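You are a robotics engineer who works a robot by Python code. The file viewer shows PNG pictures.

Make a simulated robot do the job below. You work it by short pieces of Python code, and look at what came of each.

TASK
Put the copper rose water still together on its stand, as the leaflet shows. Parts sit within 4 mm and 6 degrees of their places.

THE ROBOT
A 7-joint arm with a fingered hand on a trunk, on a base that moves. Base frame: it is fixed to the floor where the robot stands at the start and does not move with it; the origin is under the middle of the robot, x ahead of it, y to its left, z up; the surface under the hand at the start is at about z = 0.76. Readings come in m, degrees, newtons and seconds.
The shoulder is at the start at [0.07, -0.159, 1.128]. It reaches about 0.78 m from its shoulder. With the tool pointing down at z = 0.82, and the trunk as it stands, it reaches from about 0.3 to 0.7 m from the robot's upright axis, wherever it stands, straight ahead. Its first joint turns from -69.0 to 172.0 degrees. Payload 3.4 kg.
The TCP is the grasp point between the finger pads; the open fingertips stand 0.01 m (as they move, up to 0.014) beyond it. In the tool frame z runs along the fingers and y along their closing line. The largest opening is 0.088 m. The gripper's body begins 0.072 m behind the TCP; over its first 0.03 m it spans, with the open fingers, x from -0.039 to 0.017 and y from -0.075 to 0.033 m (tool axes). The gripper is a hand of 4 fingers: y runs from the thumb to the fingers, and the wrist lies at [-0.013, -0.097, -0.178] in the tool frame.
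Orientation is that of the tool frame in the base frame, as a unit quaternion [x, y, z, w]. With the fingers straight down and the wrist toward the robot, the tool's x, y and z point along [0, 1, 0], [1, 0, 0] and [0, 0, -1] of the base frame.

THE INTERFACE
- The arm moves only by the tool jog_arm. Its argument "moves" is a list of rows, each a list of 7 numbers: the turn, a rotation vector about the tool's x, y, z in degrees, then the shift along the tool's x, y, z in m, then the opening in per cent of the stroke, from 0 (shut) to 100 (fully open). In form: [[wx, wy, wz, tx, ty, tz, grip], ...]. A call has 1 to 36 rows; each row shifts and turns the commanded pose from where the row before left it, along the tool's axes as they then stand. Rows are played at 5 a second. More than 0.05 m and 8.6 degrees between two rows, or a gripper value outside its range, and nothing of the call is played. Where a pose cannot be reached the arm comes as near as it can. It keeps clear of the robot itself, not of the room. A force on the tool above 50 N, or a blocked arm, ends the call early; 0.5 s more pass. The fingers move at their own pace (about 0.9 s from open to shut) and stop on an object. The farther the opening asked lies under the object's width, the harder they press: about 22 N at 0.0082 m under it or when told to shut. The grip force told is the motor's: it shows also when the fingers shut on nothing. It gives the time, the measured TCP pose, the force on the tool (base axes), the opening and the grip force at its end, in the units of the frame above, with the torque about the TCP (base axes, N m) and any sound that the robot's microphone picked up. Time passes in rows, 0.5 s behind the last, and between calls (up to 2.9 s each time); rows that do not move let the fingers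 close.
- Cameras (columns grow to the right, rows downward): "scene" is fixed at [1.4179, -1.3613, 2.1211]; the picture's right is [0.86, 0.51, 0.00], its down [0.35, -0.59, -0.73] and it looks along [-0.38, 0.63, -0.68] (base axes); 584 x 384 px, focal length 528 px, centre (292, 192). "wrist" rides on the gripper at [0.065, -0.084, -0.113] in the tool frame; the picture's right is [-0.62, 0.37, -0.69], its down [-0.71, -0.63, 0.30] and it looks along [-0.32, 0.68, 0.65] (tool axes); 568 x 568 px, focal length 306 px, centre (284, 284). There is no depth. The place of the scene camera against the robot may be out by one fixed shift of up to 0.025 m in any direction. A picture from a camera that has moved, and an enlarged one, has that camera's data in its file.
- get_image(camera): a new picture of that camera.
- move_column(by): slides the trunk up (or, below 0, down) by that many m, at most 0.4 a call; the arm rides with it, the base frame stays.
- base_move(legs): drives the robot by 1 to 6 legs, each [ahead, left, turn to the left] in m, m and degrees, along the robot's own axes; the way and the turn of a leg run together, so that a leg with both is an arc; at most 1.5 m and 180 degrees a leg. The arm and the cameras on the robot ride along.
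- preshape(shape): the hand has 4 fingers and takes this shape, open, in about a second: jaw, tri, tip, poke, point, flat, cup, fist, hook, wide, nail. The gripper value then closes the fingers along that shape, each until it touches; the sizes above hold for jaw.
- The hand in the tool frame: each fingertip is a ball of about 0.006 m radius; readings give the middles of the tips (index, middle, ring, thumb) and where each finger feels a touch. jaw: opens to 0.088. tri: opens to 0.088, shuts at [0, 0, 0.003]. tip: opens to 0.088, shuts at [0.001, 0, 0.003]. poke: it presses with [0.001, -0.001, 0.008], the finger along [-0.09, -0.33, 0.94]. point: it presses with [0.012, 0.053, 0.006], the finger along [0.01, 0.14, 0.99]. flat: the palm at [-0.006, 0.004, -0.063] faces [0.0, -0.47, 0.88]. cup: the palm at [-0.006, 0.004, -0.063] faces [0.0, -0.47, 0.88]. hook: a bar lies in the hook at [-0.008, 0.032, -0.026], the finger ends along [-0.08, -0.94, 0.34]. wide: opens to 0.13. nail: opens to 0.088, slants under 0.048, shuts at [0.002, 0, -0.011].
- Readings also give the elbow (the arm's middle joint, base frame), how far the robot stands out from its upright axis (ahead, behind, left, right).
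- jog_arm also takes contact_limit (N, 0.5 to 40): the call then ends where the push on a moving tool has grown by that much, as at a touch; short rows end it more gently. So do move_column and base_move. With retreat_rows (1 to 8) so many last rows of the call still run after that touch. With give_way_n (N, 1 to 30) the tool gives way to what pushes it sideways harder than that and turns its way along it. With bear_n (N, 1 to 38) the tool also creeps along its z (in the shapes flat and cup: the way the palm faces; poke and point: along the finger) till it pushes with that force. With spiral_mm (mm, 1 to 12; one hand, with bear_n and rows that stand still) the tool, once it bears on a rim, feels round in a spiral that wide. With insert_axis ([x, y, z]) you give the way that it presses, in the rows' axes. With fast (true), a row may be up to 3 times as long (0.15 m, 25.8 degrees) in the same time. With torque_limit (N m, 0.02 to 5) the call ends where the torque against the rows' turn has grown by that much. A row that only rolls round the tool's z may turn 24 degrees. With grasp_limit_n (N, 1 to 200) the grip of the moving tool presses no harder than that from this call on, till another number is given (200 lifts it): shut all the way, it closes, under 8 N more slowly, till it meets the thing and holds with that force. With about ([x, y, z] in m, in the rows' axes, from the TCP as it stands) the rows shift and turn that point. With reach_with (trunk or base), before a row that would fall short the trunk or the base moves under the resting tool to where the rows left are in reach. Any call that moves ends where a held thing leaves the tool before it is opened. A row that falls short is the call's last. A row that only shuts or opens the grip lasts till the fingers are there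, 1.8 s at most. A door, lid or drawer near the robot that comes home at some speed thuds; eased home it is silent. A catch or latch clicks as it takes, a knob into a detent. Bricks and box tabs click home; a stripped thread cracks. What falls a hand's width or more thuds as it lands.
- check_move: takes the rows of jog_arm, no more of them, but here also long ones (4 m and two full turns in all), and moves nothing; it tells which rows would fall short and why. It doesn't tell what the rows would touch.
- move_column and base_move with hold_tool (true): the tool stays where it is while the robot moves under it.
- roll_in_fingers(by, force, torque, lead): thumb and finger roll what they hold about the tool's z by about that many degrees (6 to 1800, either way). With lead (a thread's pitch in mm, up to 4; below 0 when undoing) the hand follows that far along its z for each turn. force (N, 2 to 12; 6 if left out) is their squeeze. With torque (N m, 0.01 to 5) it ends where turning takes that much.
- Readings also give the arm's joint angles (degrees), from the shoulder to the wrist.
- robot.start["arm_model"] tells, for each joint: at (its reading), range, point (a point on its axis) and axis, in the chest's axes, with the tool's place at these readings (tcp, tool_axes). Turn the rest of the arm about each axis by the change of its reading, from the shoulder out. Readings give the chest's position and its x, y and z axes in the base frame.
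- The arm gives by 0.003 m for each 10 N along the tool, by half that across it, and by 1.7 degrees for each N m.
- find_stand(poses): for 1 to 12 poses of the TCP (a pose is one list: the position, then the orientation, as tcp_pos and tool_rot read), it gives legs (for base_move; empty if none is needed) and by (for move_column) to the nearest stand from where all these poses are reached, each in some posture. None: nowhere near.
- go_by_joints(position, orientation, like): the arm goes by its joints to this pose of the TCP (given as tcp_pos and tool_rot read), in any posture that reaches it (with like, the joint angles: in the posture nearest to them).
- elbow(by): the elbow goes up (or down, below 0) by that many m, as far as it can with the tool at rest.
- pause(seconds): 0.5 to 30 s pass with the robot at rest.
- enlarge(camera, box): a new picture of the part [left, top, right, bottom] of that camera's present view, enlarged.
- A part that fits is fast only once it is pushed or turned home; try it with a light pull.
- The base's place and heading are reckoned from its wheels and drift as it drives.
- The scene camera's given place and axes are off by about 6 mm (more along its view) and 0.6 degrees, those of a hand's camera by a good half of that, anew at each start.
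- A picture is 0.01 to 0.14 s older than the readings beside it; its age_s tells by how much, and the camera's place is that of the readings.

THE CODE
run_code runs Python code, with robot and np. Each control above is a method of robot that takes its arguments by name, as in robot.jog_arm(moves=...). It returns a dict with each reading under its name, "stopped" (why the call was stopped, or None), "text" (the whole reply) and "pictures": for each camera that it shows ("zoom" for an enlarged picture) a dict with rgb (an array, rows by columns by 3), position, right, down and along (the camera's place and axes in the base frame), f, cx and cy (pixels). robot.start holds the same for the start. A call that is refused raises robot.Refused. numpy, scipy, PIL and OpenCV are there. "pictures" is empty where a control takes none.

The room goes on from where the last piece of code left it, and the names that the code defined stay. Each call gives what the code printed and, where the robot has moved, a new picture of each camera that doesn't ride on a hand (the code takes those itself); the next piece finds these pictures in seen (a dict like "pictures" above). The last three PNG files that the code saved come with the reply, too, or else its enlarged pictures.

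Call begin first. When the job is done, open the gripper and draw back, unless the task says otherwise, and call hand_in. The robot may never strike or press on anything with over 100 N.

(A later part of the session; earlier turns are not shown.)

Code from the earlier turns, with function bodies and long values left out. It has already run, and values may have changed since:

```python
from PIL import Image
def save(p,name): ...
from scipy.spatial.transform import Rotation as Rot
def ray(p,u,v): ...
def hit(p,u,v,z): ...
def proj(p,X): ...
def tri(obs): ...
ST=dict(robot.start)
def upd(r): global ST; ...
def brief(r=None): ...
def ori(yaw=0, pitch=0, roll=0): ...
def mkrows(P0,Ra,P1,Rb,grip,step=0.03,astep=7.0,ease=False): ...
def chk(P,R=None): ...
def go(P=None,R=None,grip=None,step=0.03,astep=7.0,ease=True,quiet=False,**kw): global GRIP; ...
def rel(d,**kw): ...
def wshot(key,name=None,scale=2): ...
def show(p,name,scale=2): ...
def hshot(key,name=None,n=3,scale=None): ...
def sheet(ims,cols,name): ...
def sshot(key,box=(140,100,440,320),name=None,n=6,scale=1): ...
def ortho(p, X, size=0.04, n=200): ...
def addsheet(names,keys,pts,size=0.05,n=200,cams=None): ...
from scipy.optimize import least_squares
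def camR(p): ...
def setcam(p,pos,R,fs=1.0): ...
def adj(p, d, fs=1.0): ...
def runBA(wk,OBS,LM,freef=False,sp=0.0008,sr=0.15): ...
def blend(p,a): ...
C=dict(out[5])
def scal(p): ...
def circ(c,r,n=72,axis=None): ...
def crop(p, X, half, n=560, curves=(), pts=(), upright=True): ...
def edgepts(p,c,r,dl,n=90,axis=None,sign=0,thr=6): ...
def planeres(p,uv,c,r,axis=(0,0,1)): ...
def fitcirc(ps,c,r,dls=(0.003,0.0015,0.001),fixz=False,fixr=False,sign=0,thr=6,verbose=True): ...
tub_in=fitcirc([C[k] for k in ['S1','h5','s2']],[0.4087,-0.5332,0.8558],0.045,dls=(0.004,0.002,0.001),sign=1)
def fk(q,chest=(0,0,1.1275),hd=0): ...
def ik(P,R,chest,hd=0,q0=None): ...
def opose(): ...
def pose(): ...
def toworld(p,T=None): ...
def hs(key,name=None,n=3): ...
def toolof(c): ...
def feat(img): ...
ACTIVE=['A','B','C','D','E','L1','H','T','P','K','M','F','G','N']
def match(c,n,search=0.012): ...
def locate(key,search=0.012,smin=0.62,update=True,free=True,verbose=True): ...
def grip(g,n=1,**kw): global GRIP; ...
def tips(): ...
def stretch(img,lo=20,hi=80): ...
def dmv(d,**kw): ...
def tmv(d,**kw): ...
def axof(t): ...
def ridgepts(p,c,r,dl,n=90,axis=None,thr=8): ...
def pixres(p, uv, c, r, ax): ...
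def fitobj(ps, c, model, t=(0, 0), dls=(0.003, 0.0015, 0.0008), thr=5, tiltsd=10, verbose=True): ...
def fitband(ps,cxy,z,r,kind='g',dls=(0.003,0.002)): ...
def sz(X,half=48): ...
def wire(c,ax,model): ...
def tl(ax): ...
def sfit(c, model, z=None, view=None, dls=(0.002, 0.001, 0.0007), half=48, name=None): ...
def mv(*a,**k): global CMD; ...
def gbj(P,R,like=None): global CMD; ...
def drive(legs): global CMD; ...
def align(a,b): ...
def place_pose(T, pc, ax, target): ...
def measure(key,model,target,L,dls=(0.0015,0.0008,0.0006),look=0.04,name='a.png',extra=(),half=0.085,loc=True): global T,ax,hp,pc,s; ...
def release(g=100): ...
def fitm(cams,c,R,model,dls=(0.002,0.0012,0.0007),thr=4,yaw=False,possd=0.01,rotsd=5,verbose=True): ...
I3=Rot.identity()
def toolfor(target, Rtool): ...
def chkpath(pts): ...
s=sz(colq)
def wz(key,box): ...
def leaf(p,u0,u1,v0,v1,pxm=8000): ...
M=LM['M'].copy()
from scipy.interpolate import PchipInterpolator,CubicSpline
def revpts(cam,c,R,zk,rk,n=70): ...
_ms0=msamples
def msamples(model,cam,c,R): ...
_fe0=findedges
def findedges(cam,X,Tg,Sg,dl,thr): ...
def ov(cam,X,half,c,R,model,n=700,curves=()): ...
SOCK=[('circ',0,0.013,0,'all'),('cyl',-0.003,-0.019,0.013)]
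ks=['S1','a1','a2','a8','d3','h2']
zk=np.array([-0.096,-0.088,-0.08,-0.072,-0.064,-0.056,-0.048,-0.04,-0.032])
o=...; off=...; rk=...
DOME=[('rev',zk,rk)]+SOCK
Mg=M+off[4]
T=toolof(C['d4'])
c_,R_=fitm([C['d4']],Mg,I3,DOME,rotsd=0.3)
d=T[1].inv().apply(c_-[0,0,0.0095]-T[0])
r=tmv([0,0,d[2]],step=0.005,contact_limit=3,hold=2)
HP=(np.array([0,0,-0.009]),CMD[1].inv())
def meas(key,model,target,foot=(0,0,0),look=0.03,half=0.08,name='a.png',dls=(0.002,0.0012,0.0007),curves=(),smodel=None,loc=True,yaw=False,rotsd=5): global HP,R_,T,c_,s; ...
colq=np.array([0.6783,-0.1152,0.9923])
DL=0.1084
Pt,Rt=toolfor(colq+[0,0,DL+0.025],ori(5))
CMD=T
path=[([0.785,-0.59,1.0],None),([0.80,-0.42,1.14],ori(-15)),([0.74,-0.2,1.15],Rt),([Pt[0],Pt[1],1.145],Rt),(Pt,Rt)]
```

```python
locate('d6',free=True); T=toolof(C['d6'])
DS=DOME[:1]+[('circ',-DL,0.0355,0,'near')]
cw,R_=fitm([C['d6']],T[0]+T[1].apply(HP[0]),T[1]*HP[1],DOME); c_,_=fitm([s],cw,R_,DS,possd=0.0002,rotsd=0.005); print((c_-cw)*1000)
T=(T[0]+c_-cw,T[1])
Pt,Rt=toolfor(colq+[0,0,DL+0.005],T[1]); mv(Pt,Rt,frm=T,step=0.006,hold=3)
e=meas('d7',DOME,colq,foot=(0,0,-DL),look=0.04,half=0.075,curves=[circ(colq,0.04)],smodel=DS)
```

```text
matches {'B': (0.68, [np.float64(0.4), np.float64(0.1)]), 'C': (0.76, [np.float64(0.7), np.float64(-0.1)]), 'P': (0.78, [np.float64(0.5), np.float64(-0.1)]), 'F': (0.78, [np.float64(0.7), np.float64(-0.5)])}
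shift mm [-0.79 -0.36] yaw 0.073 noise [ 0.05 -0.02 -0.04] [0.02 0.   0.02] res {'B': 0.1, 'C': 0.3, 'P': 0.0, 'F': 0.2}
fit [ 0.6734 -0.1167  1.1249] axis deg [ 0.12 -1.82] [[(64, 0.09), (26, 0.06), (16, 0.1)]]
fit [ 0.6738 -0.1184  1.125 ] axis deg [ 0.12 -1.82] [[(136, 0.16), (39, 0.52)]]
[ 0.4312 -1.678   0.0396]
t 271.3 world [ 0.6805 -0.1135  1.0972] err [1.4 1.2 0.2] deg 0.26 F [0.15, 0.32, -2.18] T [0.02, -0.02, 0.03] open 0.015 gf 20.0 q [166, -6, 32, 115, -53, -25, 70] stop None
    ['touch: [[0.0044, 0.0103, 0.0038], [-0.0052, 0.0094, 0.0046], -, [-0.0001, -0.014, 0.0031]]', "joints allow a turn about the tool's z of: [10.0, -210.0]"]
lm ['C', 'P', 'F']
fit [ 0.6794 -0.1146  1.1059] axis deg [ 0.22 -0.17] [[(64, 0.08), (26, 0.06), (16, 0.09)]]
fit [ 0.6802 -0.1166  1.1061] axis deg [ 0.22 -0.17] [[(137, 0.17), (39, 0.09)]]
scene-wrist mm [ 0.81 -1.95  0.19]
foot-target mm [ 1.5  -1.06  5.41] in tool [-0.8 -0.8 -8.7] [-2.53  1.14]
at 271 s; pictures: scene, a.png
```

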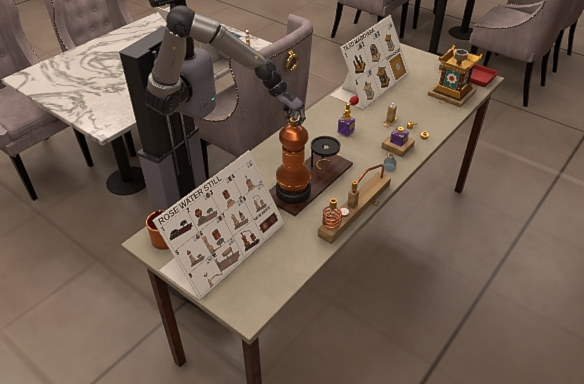

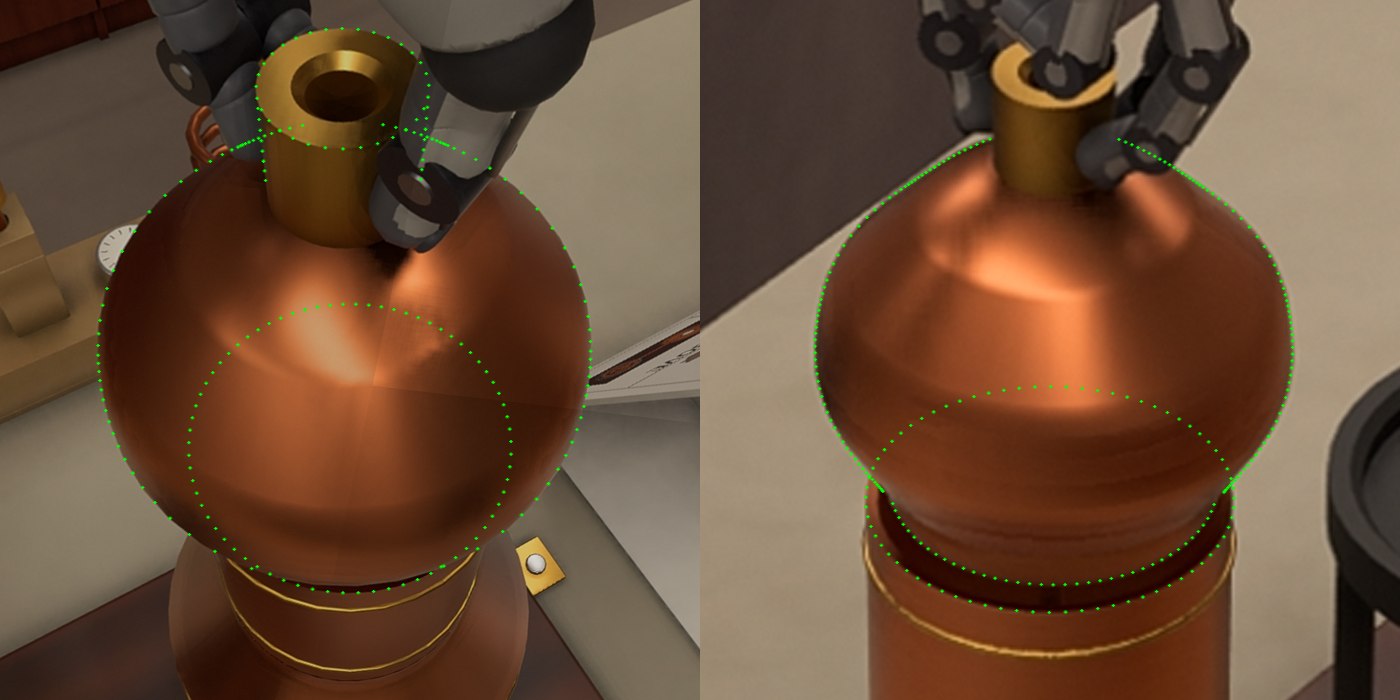

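```python
def fitshift(cam,c,R,model,dls=(0.002,0.0012,0.0008),thr=4):
    c=np.array(c,float); v=c-cam['position']; v/=np.linalg.norm(v); a=np.cross(v,[0,0,1]); a/=np.linalg.norm(a); b=np.cross(v,a)
    for dl in dls:
        ok,E,nr,sc=findedges(cam,*msamples(model,cam,c,R)[:3],dl,thr)
        f=lambda x:np.r_[(((proj(cam,msamples(model,cam,c+a*x[0]+b*x[1],R)[0])-E)*nr).sum(1)/sc*1000)[ok],x*100]
        o=least_squares(f,np.zeros(2),loss='cauchy',f_scale=.15,x_scale=1e-3); c=c+a*o.x[0]+b*o.x[1]
    print('shiftfit n',ok.sum(),'med',round(float(np.median(np.abs(o.fun))),2)); return c
def meas(key,model,target,foot=(0,0,0),look=0.03,half=0.08,name='a.png',dls=(0.002,0.0012,0.0007),curves=(),smodel=None,loc=True,yaw=False,rotsd=5):
    global HP,T,c_,R_,s
    hs(key)
    if loc: locate(key,free=False,verbose=False); print('lm',list(C[key].get('ob',{})))
    T=toolof(C[key]); X=np.array(target)+[0,0,look]; s=sz(X)
    cw,R_=fitm([C[key]],T[0]+T[1].apply(HP[0]),T[1]*HP[1],model,dls=dls,yaw=yaw,rotsd=rotsd)
    HP=(T[1].inv().apply(cw-T[0]),T[1].inv()*R_); c_=cw
    sm=model if smodel is None else smodel
    if len(sm): c_=fitshift(s,cw,R_,sm)
    print('scene-wrist mm',np.round((c_-cw)*1000,2)); T=(T[0]+c_-cw,T[1]); e=c_+R_.apply(foot)-target
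    print('foot-target mm',np.round(e*1000,2),'in tool',np.round(HP[0]*1000,1),np.round(np.degrees(HP[1].apply([0,0,1])[:2]),2))
    if name: sheet([ov(C[key],X,half,cw,R_,model,curves=curves),ov(s,X,half,c_,R_,sm if len(sm) else model,curves=curves)],2,name)
    return e
dmv([-0.0012,0.0003,0],hold=1,quiet=True)
r=dmv([0,0,-0.02],step=0.0015,ease=False,contact_limit=4)
print(upd(robot.pause(seconds=1))['mean force'])
e=meas('d8',DOME,colq,foot=(0,0,-DL),look=0.04,half=0.075,smodel=DOME[:1])
```

```text
t 275.2 world [ 0.679  -0.1132  1.0815] err [1.  1.2 4.5] deg 0.27 F [1.1, 0.1, 0.2] T [-0.04, 0.0, -0.02] open 0.015 gf 20.1 q [165, -8, 32, 116, -60, -24, 77] stop stopped in row 14: the force on the tool changed by as much as was asked; the commanded pose now lies on the row's line, as far along as the tool got
    ['touch: [[0.0048, 0.0104, 0.0031], [-0.0055, 0.0102, 0.0036], -, [0.0001, -0.0144, 0.0023]]', "joints allow a turn about the tool's z of: [20.0, -210.0]", "stopped in row 14: the force on the tool changed by as much as was asked; the commanded pose now lies on the row's line, as far along as the tool got"]
[0.06, 0.06, -0.73]
lm ['C', 'P', 'F']
fit [ 0.6785 -0.114   1.0901] axis deg [-0.07 -0.03] [[(64, 0.08), (25, 0.06), (15, 0.21)]]
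shiftfit n 135 med 0.15
scene-wrist mm [-0.2  -0.36 -0.29]
foot-target mm [  0.11   0.91 -10.85] in tool [-0.8 -0.2 -8.9] [-2.73  1.09]
at 276 s; pictures: scene, a.png
```

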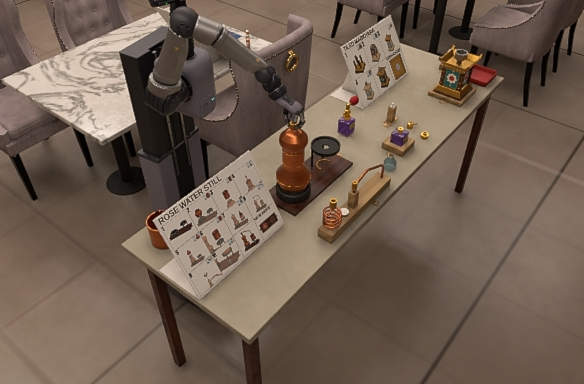

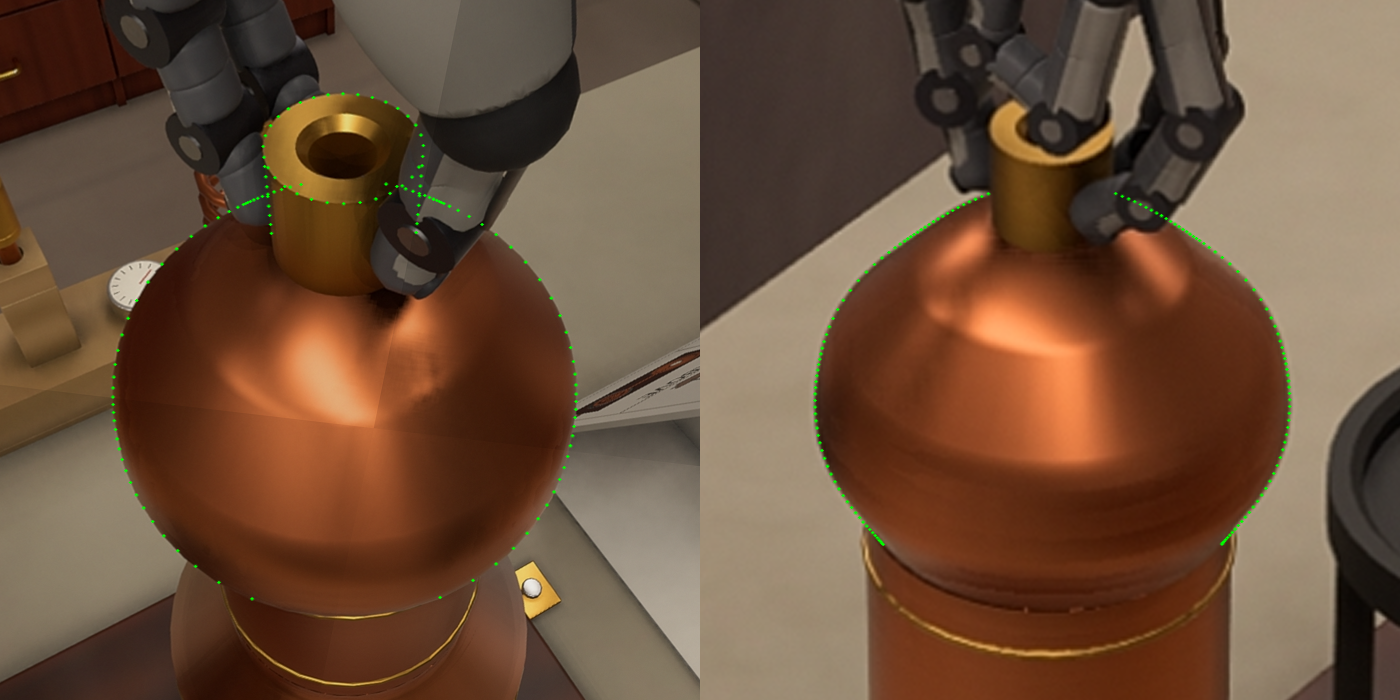

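```python
release(60)
dmv([0,0,0.025],step=0.005,contact_limit=2.5); tips()
P=[0.70,-0.12,1.16]; assert chkpath([(P,ori(5,-12))]); mv(P,ori(5,-12),step=0.02,hold=3)
hs('d9'); locate('d9',free=False); s=sz([0.678,-0.115,1.03])
dome,Rd=fitm([C['d9'],s],[0.6783,-0.1148,1.0902],I3,DOME,rotsd=1)
sheet([ov(q,[0.678,-0.115,1.03],0.09,dome,Rd,DOME) for q in (C['d9'],s)],2,'a.png')
sfit([0.6783,-0.115,1.0905],[(0,0.013,0)])
```

```text
open 0.0526 gf 0.1 [[7.8, 31.0, 4.6], [-6.7, 31.9, 3.6], [-21.2, -6.0, -46.7], [-0.3, -33.6, 2.1]] {}
t 281.7 world [ 0.6796 -0.1141  1.1061] err [ 0.7 -0.9 -0.4] deg 0.0 F [0.7, -0.5, 0.1] T [0.0, -0.01, 0.02] open 0.0526 gf 0.1 q [165, -3, 34, 115, -57, -29, 72] stop None
    ["joints allow a turn about the tool's z of: [10.0, -210.0]"]
open 0.0526 gf 0.1 [[7.8, 31.0, 4.6], [-6.7, 31.9, 3.6], [-21.2, -6.0, -46.7], [-0.3, -33.6, 2.1]] {}
t 284.2 world [ 0.7017 -0.1211  1.1591] err [ 1.7 -1.1 -0.9] deg 0.16 F [0.24, -0.15, 0.02] T [-0.04, 0.02, -0.01] open 0.0526 gf 0.0 q [154, 8, 42, 94, -43, -54, 48] stop None
    ["joints allow a turn about the tool's z of: [50.0, -130.0]"]
matches {'C': (0.73, [np.float64(1.2), np.float64(0.0)]), 'D': (0.69, [np.float64(1.4), np.float64(-0.8)]), 'L1': (0.88, [np.float64(0.4), np.float64(0.3)]), 'T': (0.74, [np.float64(0.5), np.float64(-0.2)]), 'P': (0.69, [np.float64(0.7), np.float64(-0.2)]), 'F': (0.74, [np.float64(0.8), np.float64(-0.3)])}
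shift mm [-0.19 -0.21] yaw 0.021 noise [ 0.11  0.26 -0.17] [ 0.04 -0.06 -0.04] res {'C': 0.8, 'D': 1.1, 'L1': 0.2, 'T': 0.2, 'P': 0.2, 'F': 0.6}
fit [ 0.6778 -0.1141  1.09  ] axis deg [0.01 0.16] [[(34, 0.21), (32, 0.07), (16, 0.21)], [(140, 0.14), (32, 0.15), (16, 0.15)]]
sfit [ 0.6779 -0.1149] [(90, 0.03)]
at 284 s; pictures: scene, a.png
```

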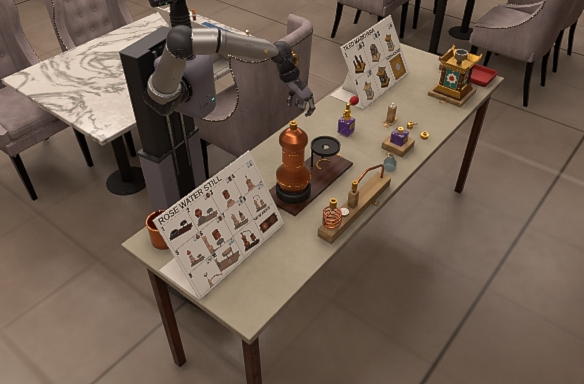

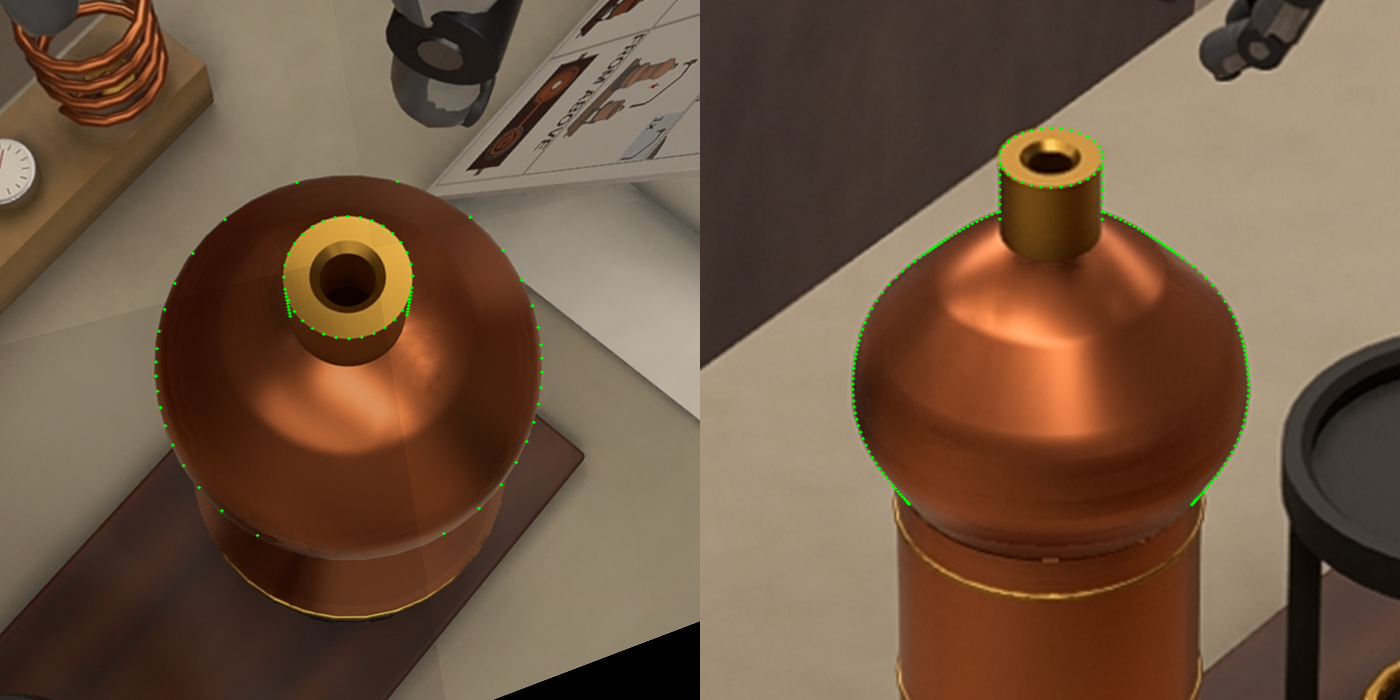

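```python
dmv([0,0,0.02],quiet=True)
drive([[-0.22,0,0]])
upd(robot.preshape(shape='wide')); GRIP=100; grip(100,grasp_limit_n=22); tips()
gbj([0.46,-0.27,1.12],ori(-10,-10),like=[160,0,0,110,0,-25,0])
upd(robot.pause(seconds=0.5))
hs('e1','a.png'); locate('e1',search=0.02); CMD=toolof(C['e1'])
```

```text
base [-0.0065, -0.1448, -0.7] None [0.543, 0.256, 0.265, 0.265]
open 0.1293 gf 0.1 [[5.3, 70.1, -11.5], [-8.7, 71.4, -10.6], [-22.5, 70.8, -14.5], [-0.1, -69.9, -12.3]] {}
gbj [ 0.4592 -0.2689  1.1201] [169.5, 12.5, 15.2, 115.8, -40.7, -37.1, 48.4] [0.1405, -0.3573, 1.4401] None
matches {'B': (0.75, [np.float64(2.6), np.float64(-2.6)]), 'L1': (0.87, [np.float64(3.1), np.float64(-1.8)]), 'K': (0.72, [np.float64(2.4), np.float64(-2.4)])}
shift mm [-3.3   1.68] yaw 0.089 noise [ 0.08 -0.02 -0.12] [0.03 0.   0.02] res {'B': 0.9, 'L1': 0.6, 'K': 0.2}
at 290 s; pictures: scene, a.png
```

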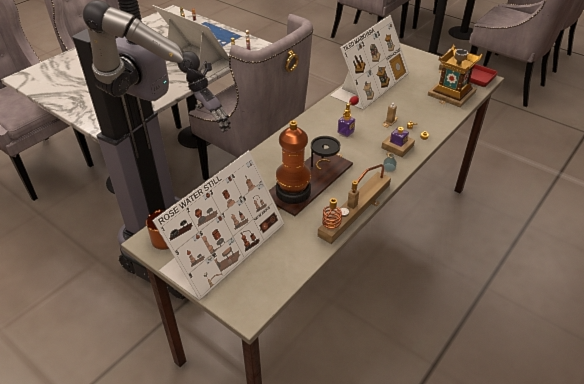

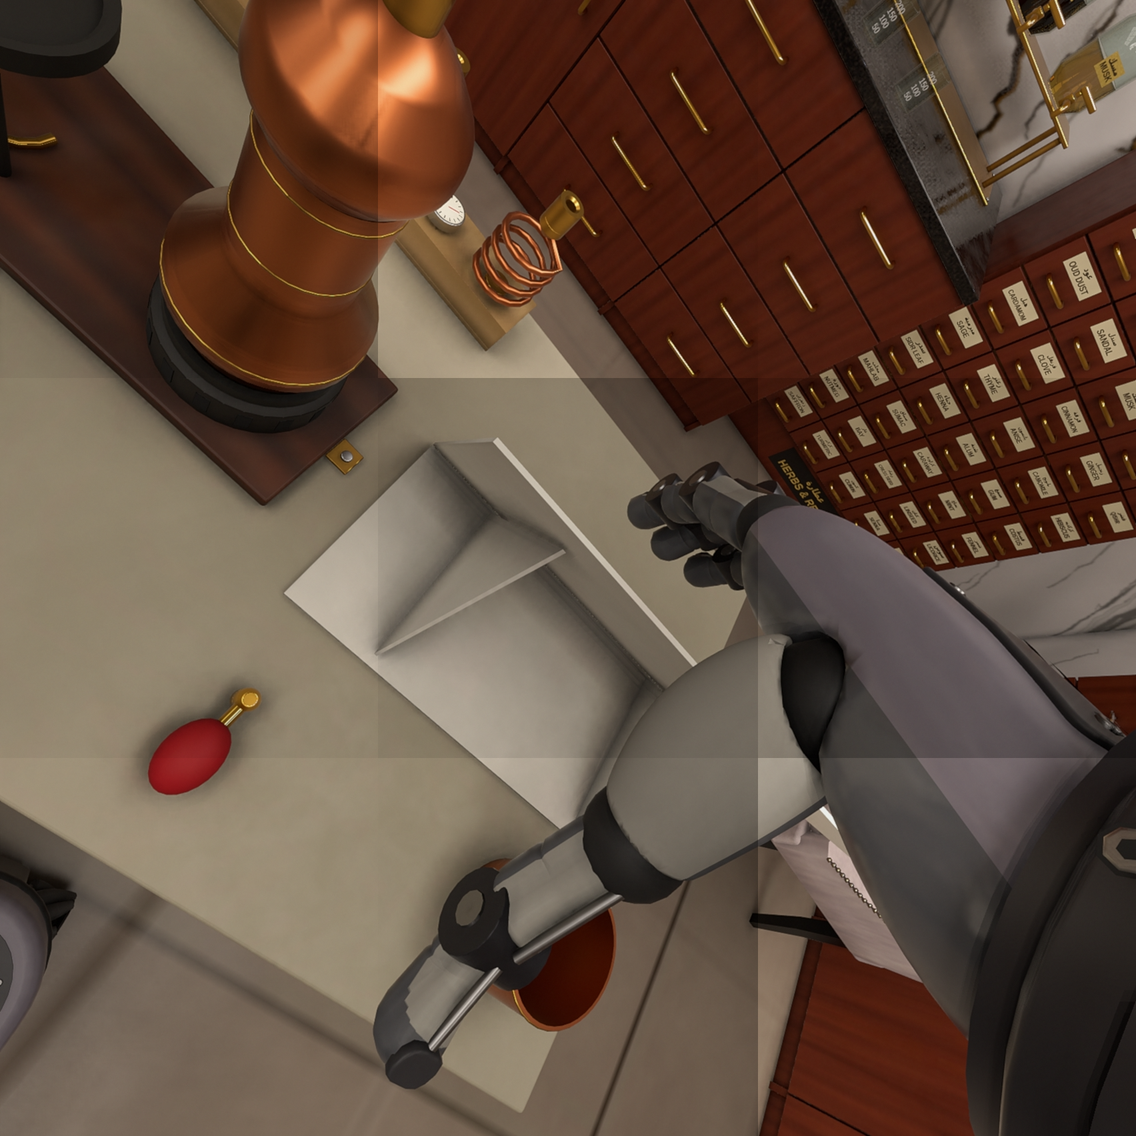

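```python
tub=tub_in[0].copy()
path=[([0.40,-0.45,1.08],ori(-20,-15)),([0.41,-0.56,0.99],ori(-20,-25))]
assert chkpath(path)
for P,R in path: mv(P,R,step=0.025,hold=2)
hs('e2','a.png')
tp,_=fitcirc([C['e2']],tub,0.04507,sign=1,fixr=True)
path=[([tub[0],tub[1],0.96],ori(-20)),([tub[0],tub[1],0.885],ori(-20))]
assert chkpath(path)
CMD=toolof(C['e2'])
for P,R in path: mv(P,R,step=0.02,hold=2,grip=90)
hs('e3'); tp3,_=fitcirc([C['e3']],tp,0.04507,sign=1,fixr=True); tips()
b=fitband([C['e3']],tp3,0.849,0.0485)
sheet([crop(C[k],q-[0,0,0.04],0.075,800,curves=[circ(q,0.048),circ(q,0.045),circ(q-[0,0,0.0933],0.048),circ(q-[0,0,0.075],0.012)])['im'] for k,q in (('e2',tp),('e3',tp3))],2,'b.png')
```

```text
t 292.8 world [ 0.3987 -0.4513  1.0803] err [-1.3 -1.3  0.3] deg 0.44 F [-0.39, -0.38, 0.03] T [0.01, 0.0, 0.0] open 0.1293 gf 0.0 q [171, 83, 26, 121, -93, -87, 54] stop None
    ["joints allow a turn about the tool's z of: [180.0, -180.0]"]
t 294.8 world [ 0.4101 -0.5627  0.9883] err [ 0.1 -2.7 -1.7] deg 0.09 F [0.3, -0.27, -0.1] T [0.01, 0.01, 0.01] open 0.1293 gf 0.0 q [160, 86, 21, 98, -92, -80, 30] stop None
    ["joints allow a turn about the tool's z of: [140.0, -110.0]"]
circle [ 0.4077 -0.5385  0.8548] r 0.04507 [(85, 0.04)]
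t 296.5 world [ 0.4087 -0.5371  0.9609] err [-0.3  0.9  0.9] deg 0.01 F [0.19, -0.19, 0.13] T [0.0, 0.02, -0.01] open 0.117 gf 0.0 q [147, 114, 39, 123, -128, -74, 38] stop None
    ["joints allow a turn about the tool's z of: [220.0, -200.0]"]
t 298.4 world [ 0.408  -0.5353  0.8871] err [-1.   2.7  2.1] deg 0.11 F [0.06, 0.18, -0.34] T [0.02, -0.01, -0.04] open 0.117 gf 0.1 q [146, 116, 26, 119, -138, -62, 41] stop None
    ["joints allow a turn about the tool's z of: [30.0, -80.0]"]
circle [ 0.4078 -0.5376  0.8543] r 0.04507 [(80, 0.04)]
open 0.117 gf 0.1 [[5.0, 64.1, -7.9], [-9.1, 64.9, -6.4], [-22.9, 64.6, -9.5], [-0.8, -65.3, -6.9]] {}
band z,r [0.8519 0.0475] [(27, 0.07)]
at 298 s; pictures: scene, a.png, b.png
```

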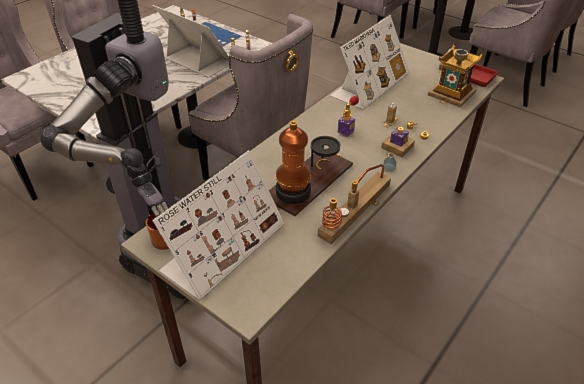

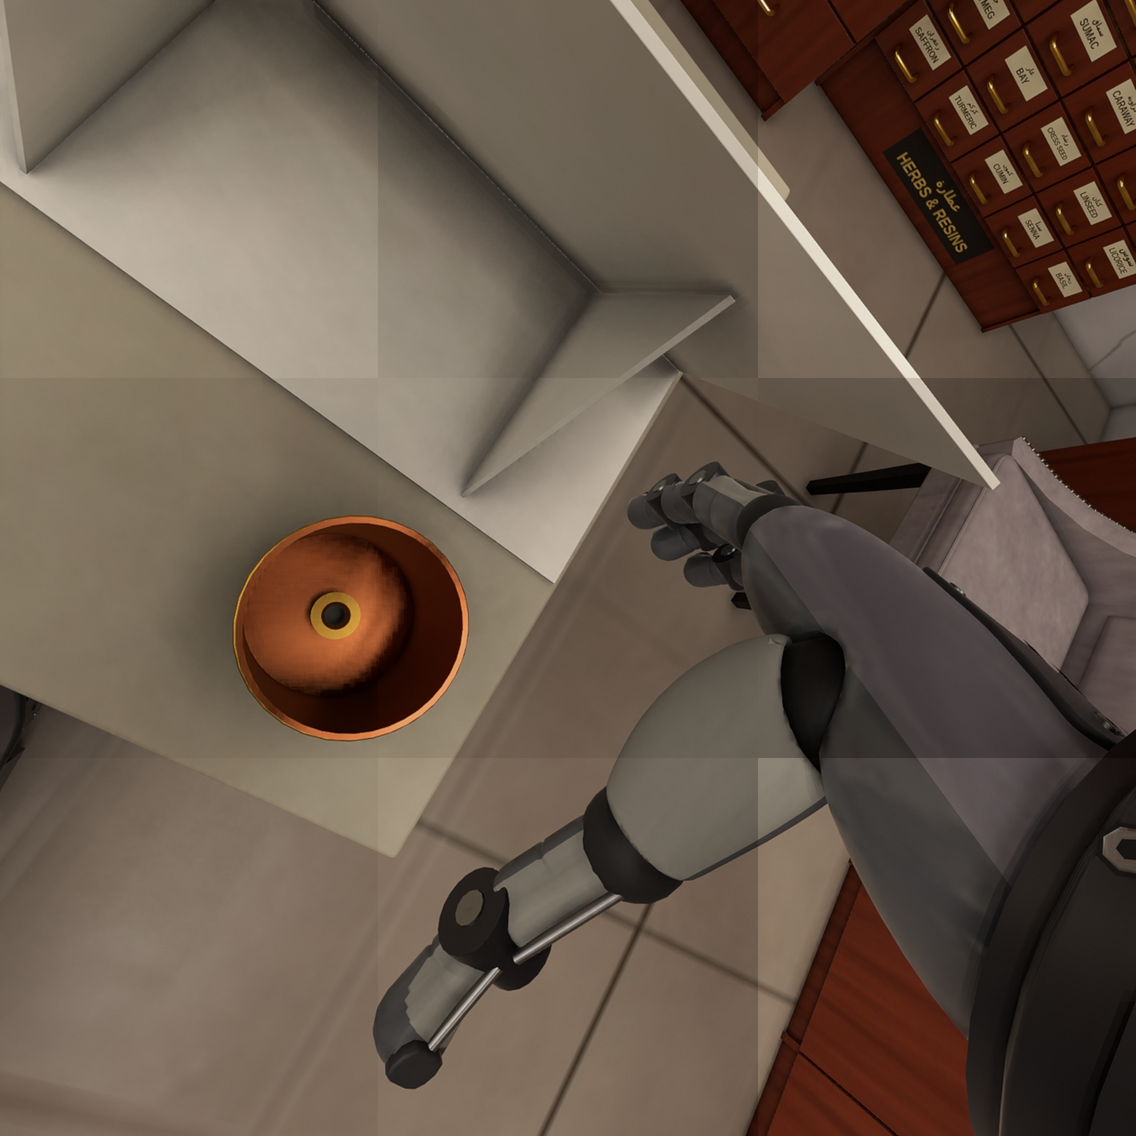

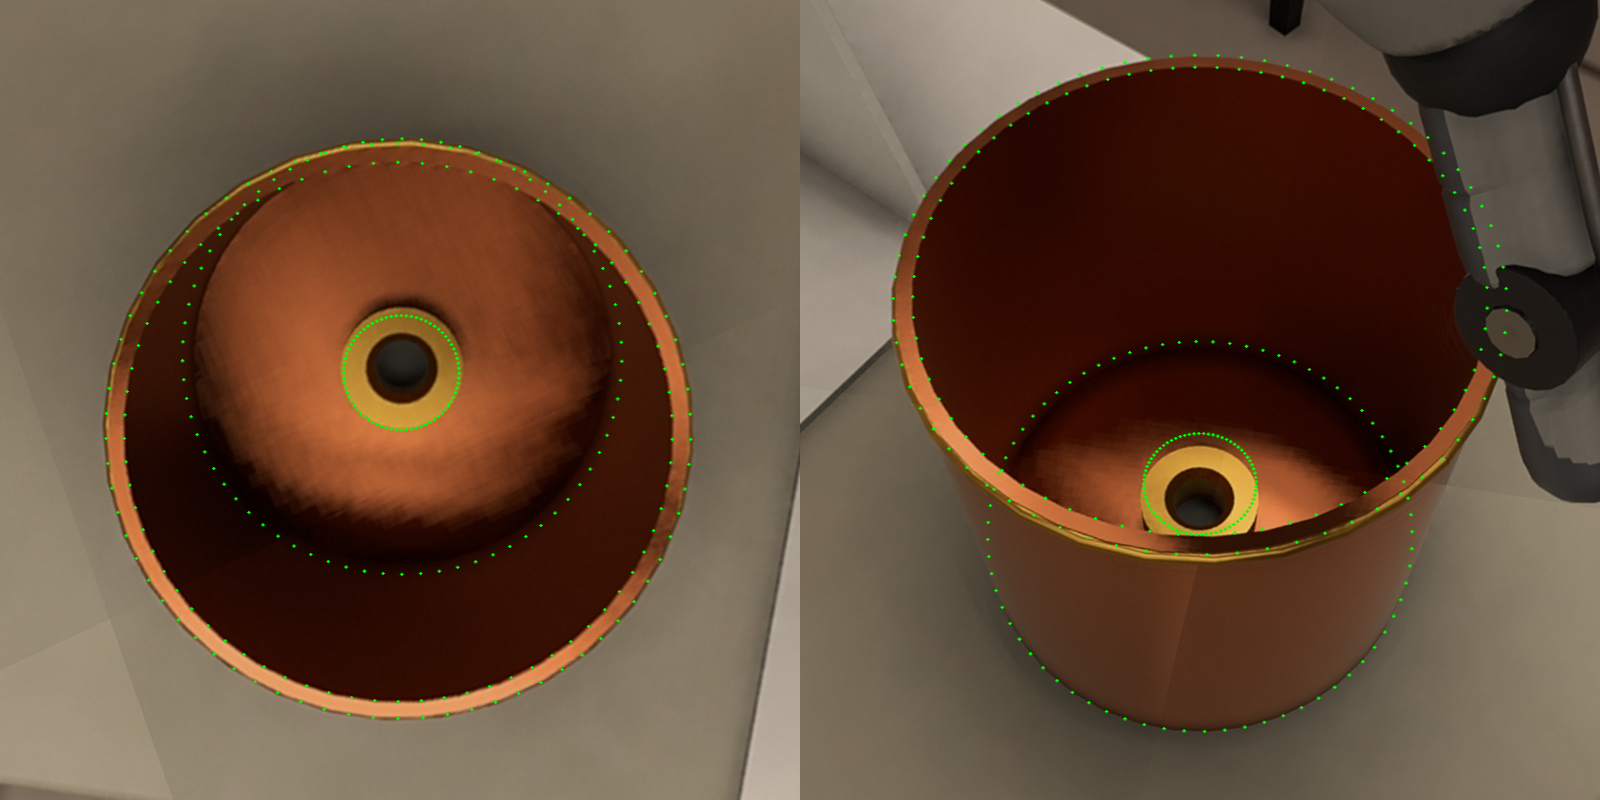

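```python
def fitband2(views,z,r,sign,dls=(0.0012,0.0007)):
    x=np.array([z,r])
    for dl in dls:
        E=[edgepts(p,[q[0],q[1],q[2]+x[0]],x[1],dl,sign=sign) for p,q in views]
        x=least_squares(lambda y:np.concatenate([pixres(p,e,[q[0],q[1],q[2]+y[0]],y[1],None) for (p,q),e in zip(views,E)]),x,loss='cauchy',f_scale=0.15,x_scale=1e-3).x
    print('dz,r',x,[(len(e),round(float(np.median(np.abs(pixres(p,e,[q[0],q[1],q[2]+x[0]],x[1],None)))),2)) for (p,q),e in zip(views,E) if len(e)]); return x
V=[(C['e2'],tp),(C['e3'],tp3)]
a_=fitband2(V,-0.079,0.0075,1); b_=fitband2(V,a_[0],0.0125,-1); c2=fitband2(V[:1],0,0.0475,-1)
print(ST['elbow'])
mv([tub[0],tub[1],0.92],quiet=True)
r=upd(robot.elbow(by=0.3)); print(r['joint angles'],r['elbow'],r['stopped'],pose()[0])
wshot('tmp','a.png',scale=1)
```

```text
dz,r [-0.0826  0.0076] [(90, 0.1), (90, 0.08)]
dz,r [-0.0825  0.0129] [(90, 0.07), (71, 0.09)]
dz,r [-0.0014  0.0481] [(88, 0.07)]
[0.0191, -0.558, 1.0729]
[22.9, 105.5, 131.2, 121.4, -130.5, -39.8, 69.3] [0.0598, -0.5795, 1.2405] None [ 0.4068 -0.5386  0.9207]
at 303 s; pictures: scene, a.png
```

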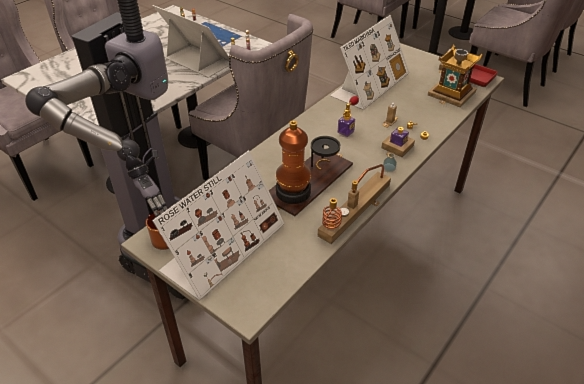

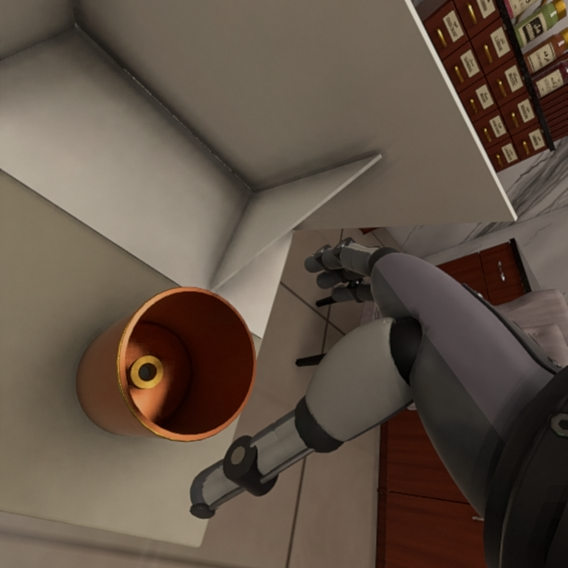

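```python
CMD=pose()
path=[([0.38,-0.56,1.16],ori(-20))]
assert chkpath(path); mv(*path[0],step=0.025)
ch=np.array(ST['chest position']); hd=ST['robot x, y, heading'][2]
q,e_,pts=ik(np.array([0.42,-0.56,1.14]),ori(-25),ch,hd,q0=[150,15,-20,100,20,-20,-20]); print(np.round(q),e_,pts[3])
for a in np.linspace(0,1,7):
    P,R,pts=fk(np.array(ST['joint angles'])*(1-a)+q*a,ch,hd); print(np.round(P,3),np.round(pts[3],3))
Image.new('RGB',(8,8)).save('a.png')
```

```text
t 306.0 world [ 0.3819 -0.5588  1.161 ] err [1.9 1.2 1. ] deg 0.94 F [-0.5, 0.0, 1.2] T [0.0, 0.03, -0.02] open 0.117 gf 0.0 q [75, 103, 134, 115, -94, -84, 32] stop None
    ["joints allow a turn about the tool's z of: [40.0, -100.0]"]
[170.   6. -40. 111.  28. -24. -38.] 0.019548687130691092 [ 0.1323 -0.3543  1.4494]
[ 0.378 -0.555  1.163] [ 0.022 -0.581  1.213]
[ 0.411 -0.393  1.086] [ 0.101 -0.583  1.189]
[ 0.386 -0.264  1.052] [ 0.175 -0.561  1.208]
[ 0.355 -0.212  1.018] [ 0.222 -0.523  1.26 ]
[ 0.365 -0.246  0.985] [ 0.231 -0.474  1.33 ]
[ 0.415 -0.372  1.003] [ 0.199 -0.418  1.4  ]
[ 0.42 -0.56  1.14] [ 0.132 -0.354  1.449]
at 306 s; pictures: scene, a.png
```

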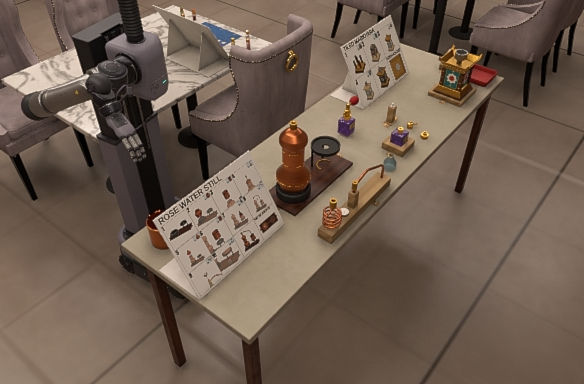

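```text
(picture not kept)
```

```python
path=[([0.38,-0.58,1.24],ori(-25))]
assert chkpath(path); mv(*path[0],step=0.025)
try:
    gbj([0.45,-0.60,1.2],ori(-30),like=[160,20,-20,95,15,-30,-20])
except robot.Refused as ex: print('refused',ex)
wshot('tmp','a.png',scale=0.6)
```

```text
t 307.7 world [ 0.3854 -0.5803  1.241 ] err [ 5.4 -0.3  1. ] deg 0.97 F [1.2, -0.5, 0.1] T [0.0, 0.01, -0.01] open 0.117 gf 0.0 q [85, 88, 142, 102, -103, -106, 30] stop None
    ["joints allow a turn about the tool's z of: [20.0, -80.0]"]
gbj [ 0.4508 -0.599   1.1998] [159.0, 0.6, -50.6, 94.3, 39.3, -39.8, -37.5] [0.1798, -0.3286, 1.4415] None
at 313 s; pictures: scene, a.png
```

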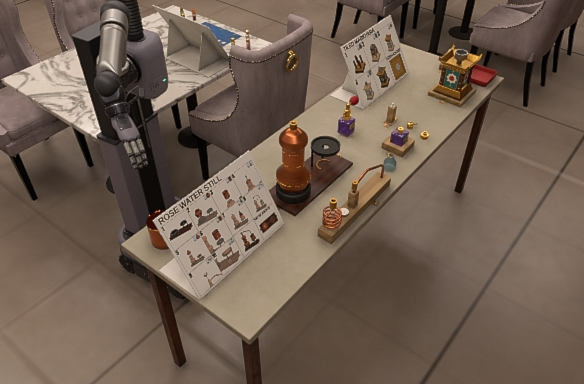

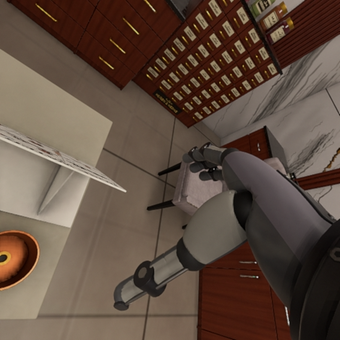

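```python
path=[([0.412,-0.56,1.10],ori(-25)),([0.408,-0.538,0.98],ori(-25)),([0.408,-0.538,0.875],ori(-25))]
assert chkpath(path)
for P,R in path: mv(P,R,step=0.02,hold=2)
print(ST['elbow'])
TUB=[('circ',0,0.04507,1,'all'),('circ',0,0.0479,0,'far'),('cyl',-0.012,-0.088,0.0479),('circ',-0.0933,0.0479,0,'near'),('circ',-0.0825,0.0076,1,'all')]
hs('e4'); T=toolof(C['e4']); c_,R_=fitm([C['e4']],tp3,I3,TUB,rotsd=0.3)
d=T[1].inv().apply(c_-T[0]); print('rim in tool',d*1000)
ov(C['e4'],c_-[0,0,0.04],0.08,c_,R_,TUB).save('a.png')
```

```text
t 314.9 world [ 0.4124 -0.56    1.0979] err [ 0.4  0.  -2.1] deg 0.29 F [0.08, 0.24, -0.28] T [0.0, 0.02, -0.02] open 0.117 gf 0.0 q [169, 8, -41, 117, 42, -18, -52] stop None
    ["joints allow a turn about the tool's z of: [30.0, -180.0]"]
t 317.2 world [ 0.4064 -0.5364  0.9783] err [-1.6  1.6 -1.7] deg 0.29 F [0.26, 0.19, -0.23] T [0.0, 0.02, -0.01] open 0.117 gf 0.0 q [167, 34, -30, 124, 37, 13, -60] stop None
    ["joints allow a turn about the tool's z of: [270.0, -10.0]"]
t 319.3 world [ 0.4082 -0.5401  0.8751] err [ 0.2 -2.1  0.1] deg 0.12 F [0.41, 0.0, 0.07] T [-0.01, -0.01, -0.02] open 0.117 gf 0.0 q [154, 57, -22, 118, 24, 28, -62] stop None
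    ["joints allow a turn about the tool's z of: [320.0, -200.0]"]
[0.144, -0.5445, 1.2938]
fit [ 0.4088 -0.5388  0.8538] axis deg [0.05 0.09] [[(76, 0.11), (35, 0.12), (44, 0.17), (37, 0.08), (32, 0.05)]]
rim in tool [ 1.0458  0.2102 21.5324]
at 319 s; pictures: scene, a.png
```

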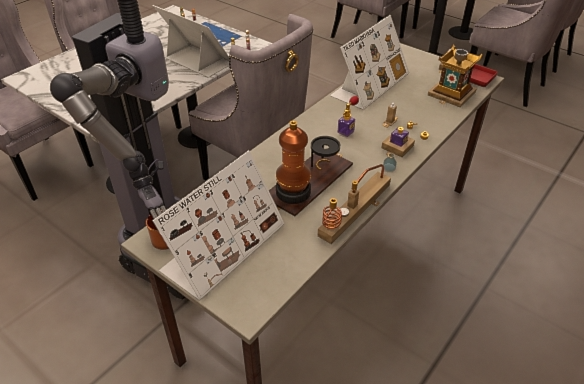

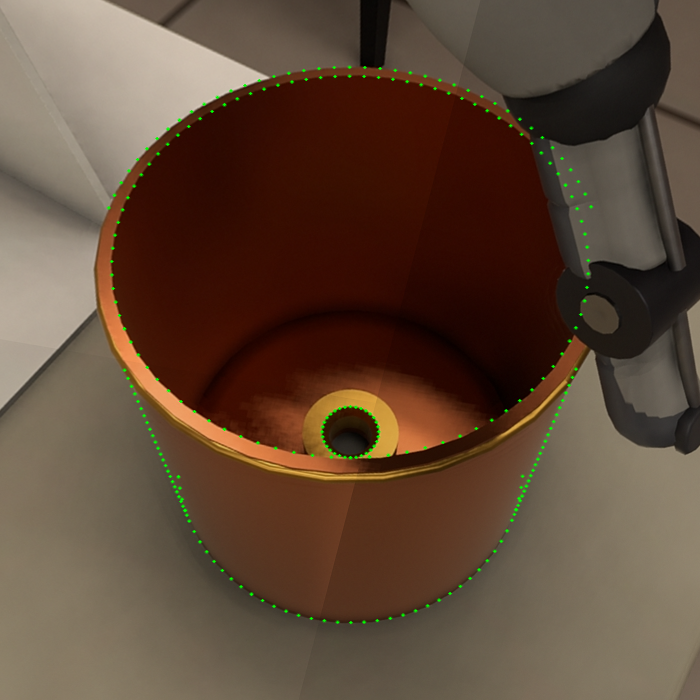

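```python
tmv([d[0]+0.003,d[1],0],quiet=True)
r=tmv([0,0,d[2]+0.008],step=0.005,contact_limit=3,hold=2); tips()
assert not r['stopped']
print(upd(robot.pause(seconds=0.5))['mean force'])
grip(0,grasp_limit_n=7); tips()
r=grip(0,n=4,grasp_limit_n=20); tips(); print(r.get('mean force'))
dmv([0,0,0.01],step=0.003,hold=4); tips()
HP=(np.array([-0.003,0,-0.007]),CMD[1].inv())
e=meas('e5',TUB,c_,look=-0.03,loc=False,smodel=[],dls=(0.003,0.0015,0.0008))
```

```text
t 322.2 world [ 0.4118 -0.5352  0.8458] err [ 1.9 -0.7  0.3] deg 0.17 F [-0.01, 0.11, -0.16] T [0.0, 0.02, 0.0] open 0.117 gf 0.0 q [145, 63, -14, 116, 21, 32, -63] stop None
    ["joints allow a turn about the tool's z of: [310.0, -200.0]"]
open 0.117 gf 0.0 [[5.0, 64.1, -7.9], [-9.1, 64.9, -6.4], [-22.9, 64.6, -9.5], [-0.8, -65.3, -6.9]] {}
[0.0, 0.54, -0.03]
open 0.0914 gf 7.5 [[6.0, 53.0, 0.5], [-8.7, 50.6, 3.0], [-24.0, 48.2, -0.3], [0.5, -53.1, 0.5]] {'touch': [[0.0055, 0.0463, -0.0093], [-0.0088, 0.046, 0.0036], [-0.0221, 0.0436, 0.0], [0.0005, -0.0464, -0.0096]]}
open 0.0845 gf 20.2 [[4.8, 51.6, 0.8], [-9.8, 51.6, 2.6], [-24.0, 48.2, -0.3], [0.6, -51.5, 2.1]] {'touch': [[0.0046, 0.0463, -0.0078], [-0.0097, 0.0476, 0.0029], [-0.0217, 0.045, -0.0002], [0.0008, -0.0457, -0.0085]]}
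[-1.82, 0.22, 3.71]
t 327.9 world [ 0.4101 -0.5346  0.8551] err [ 0.2 -0.2 -0.4] deg 0.17 F [-0.02, 0.01, -2.33] T [0.01, 0.01, 0.0] open 0.0841 gf 19.8 q [148, 61, -17, 117, 22, 31, -63] stop None
    ['touch: [[0.0046, 0.0488, -0.0082], [-0.0096, 0.049, 0.0038], [-0.0221, 0.0455, 0.0003], [0.0007, -0.0451, -0.0071]]', "joints allow a turn about the tool's z of: [320.0, -200.0]"]
open 0.0841 gf 19.8 [[6.2, 52.3, 1.0], [-9.2, 52.4, 2.3], [-22.7, 50.0, 1.0], [-2.0, -49.9, 1.1]] {'touch': [[0.0046, 0.0488, -0.0082], [-0.0096, 0.049, 0.0038], [-0.0221, 0.0455, 0.0003], [0.0007, -0.0451, -0.0071]]}
fit [ 0.4061 -0.5374  0.8638] axis deg [-3.49  0.36] [[(51, 0.32), (17, 0.2), (24, 0.16), (37, 0.22), (10, 0.63)]]
scene-wrist mm [0. 0. 0.]
foot-target mm [-2.77  1.37 10.  ] in tool [-4.5 -2.2 -8.5] [-1.04 -3.28]
at 328 s; pictures: scene, a.png
```

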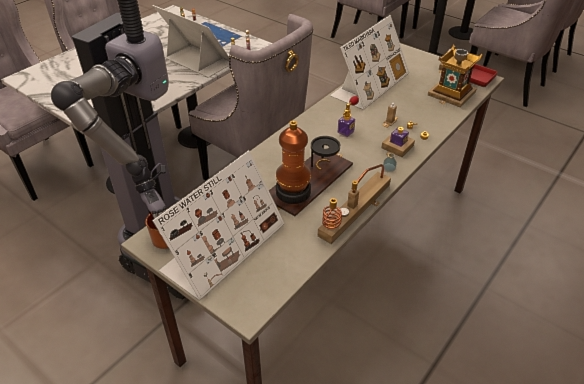

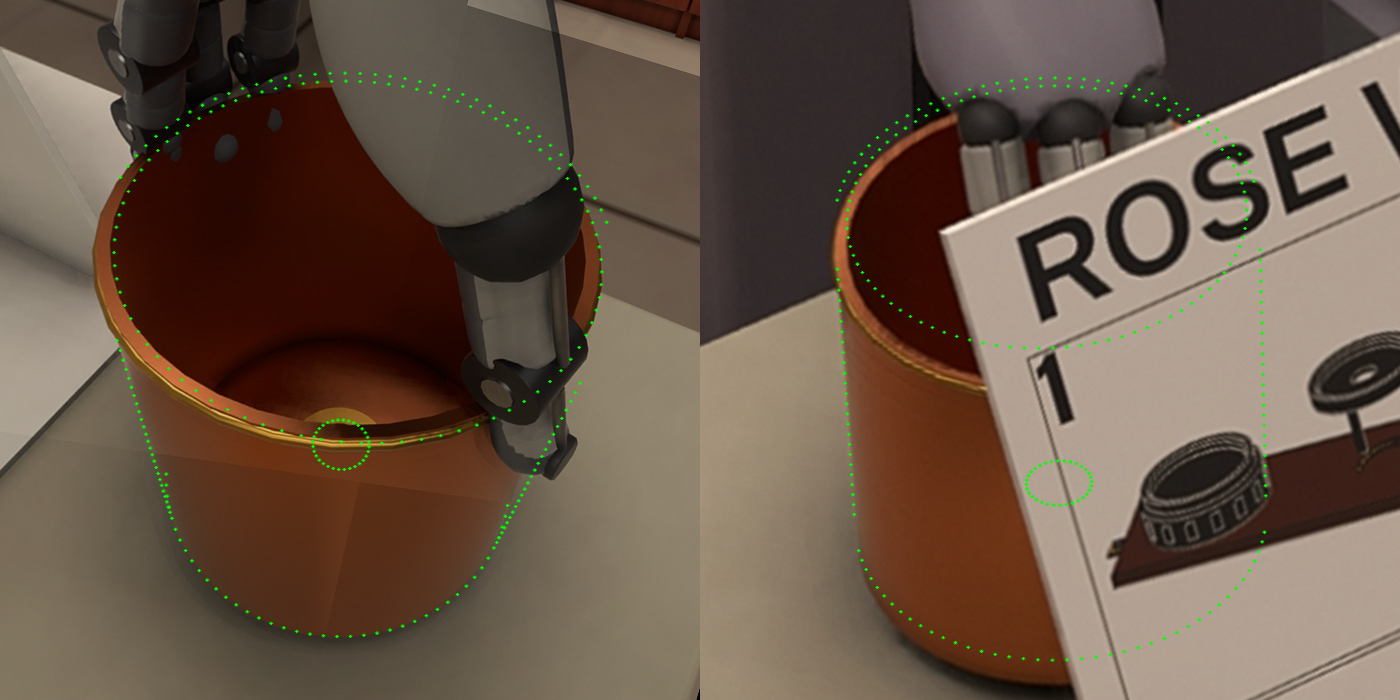

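```python
def score(cam,c,R,model,thr=4):
    ok,E,nr,sc=findedges(cam,*msamples(model,cam,c,R)[:3],0.0007,thr)
    r=np.abs(((proj(cam,msamples(model,cam,c,R)[0])-E)*nr).sum(1)/sc*1000); return float((np.exp(-(r/0.2)**2)*ok).sum())
def mfit(cams,c,R,model,n=10,dp=0.002,dr=2.5,seed=0,**kw):
    rg=np.random.default_rng(seed); best=None
    for i in range(n):
        c0=c+rg.normal(size=3)*dp*(i>0); R0_=Rot.from_rotvec(np.radians(dr)*np.r_[rg.normal(size=2),0]*(i>0))*R
        try: cc,RR=fitm(cams,c0,R0_,model,verbose=False,**kw)
        except Exception as ex: continue
        sc=sum(score(cam,cc,RR,model) for cam in cams)
        if best is None or sc>best[0]: best=(sc,cc,RR)
    print('score',round(best[0],1)); return fitm(cams,best[1],best[2],model,dls=(0.0008,0.0006),yaw=kw.get('yaw',False))
TUB=TUB[:4]
T=toolof(C['e5'])
c_,R_=mfit([C['e5']],T[0]+T[1].apply([-0.003,0.002,-0.006]),I3,TUB,dls=(0.003,0.0015,0.0008))
HP=(T[1].inv().apply(c_-T[0]),T[1].inv()*R_); print(HP[0]*1000,np.degrees(HP[1].apply([0,0,1])))
sheet([ov(q,c_-[0,0,0.04],0.08,c_,R_,TUB) for q in (C['e5'],s)],2,'a.png')
```

```text
score 63.9
fit [ 0.4082 -0.5392  0.8591] axis deg [-2.7  -0.14] [[(32, 0.19), (19, 0.15), (35, 0.12), (34, 0.06)]]
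[-5.1551  0.4884 -3.7946] [ -1.1615  -2.3567 -57.2355]
at 328 s; pictures: a.png
```

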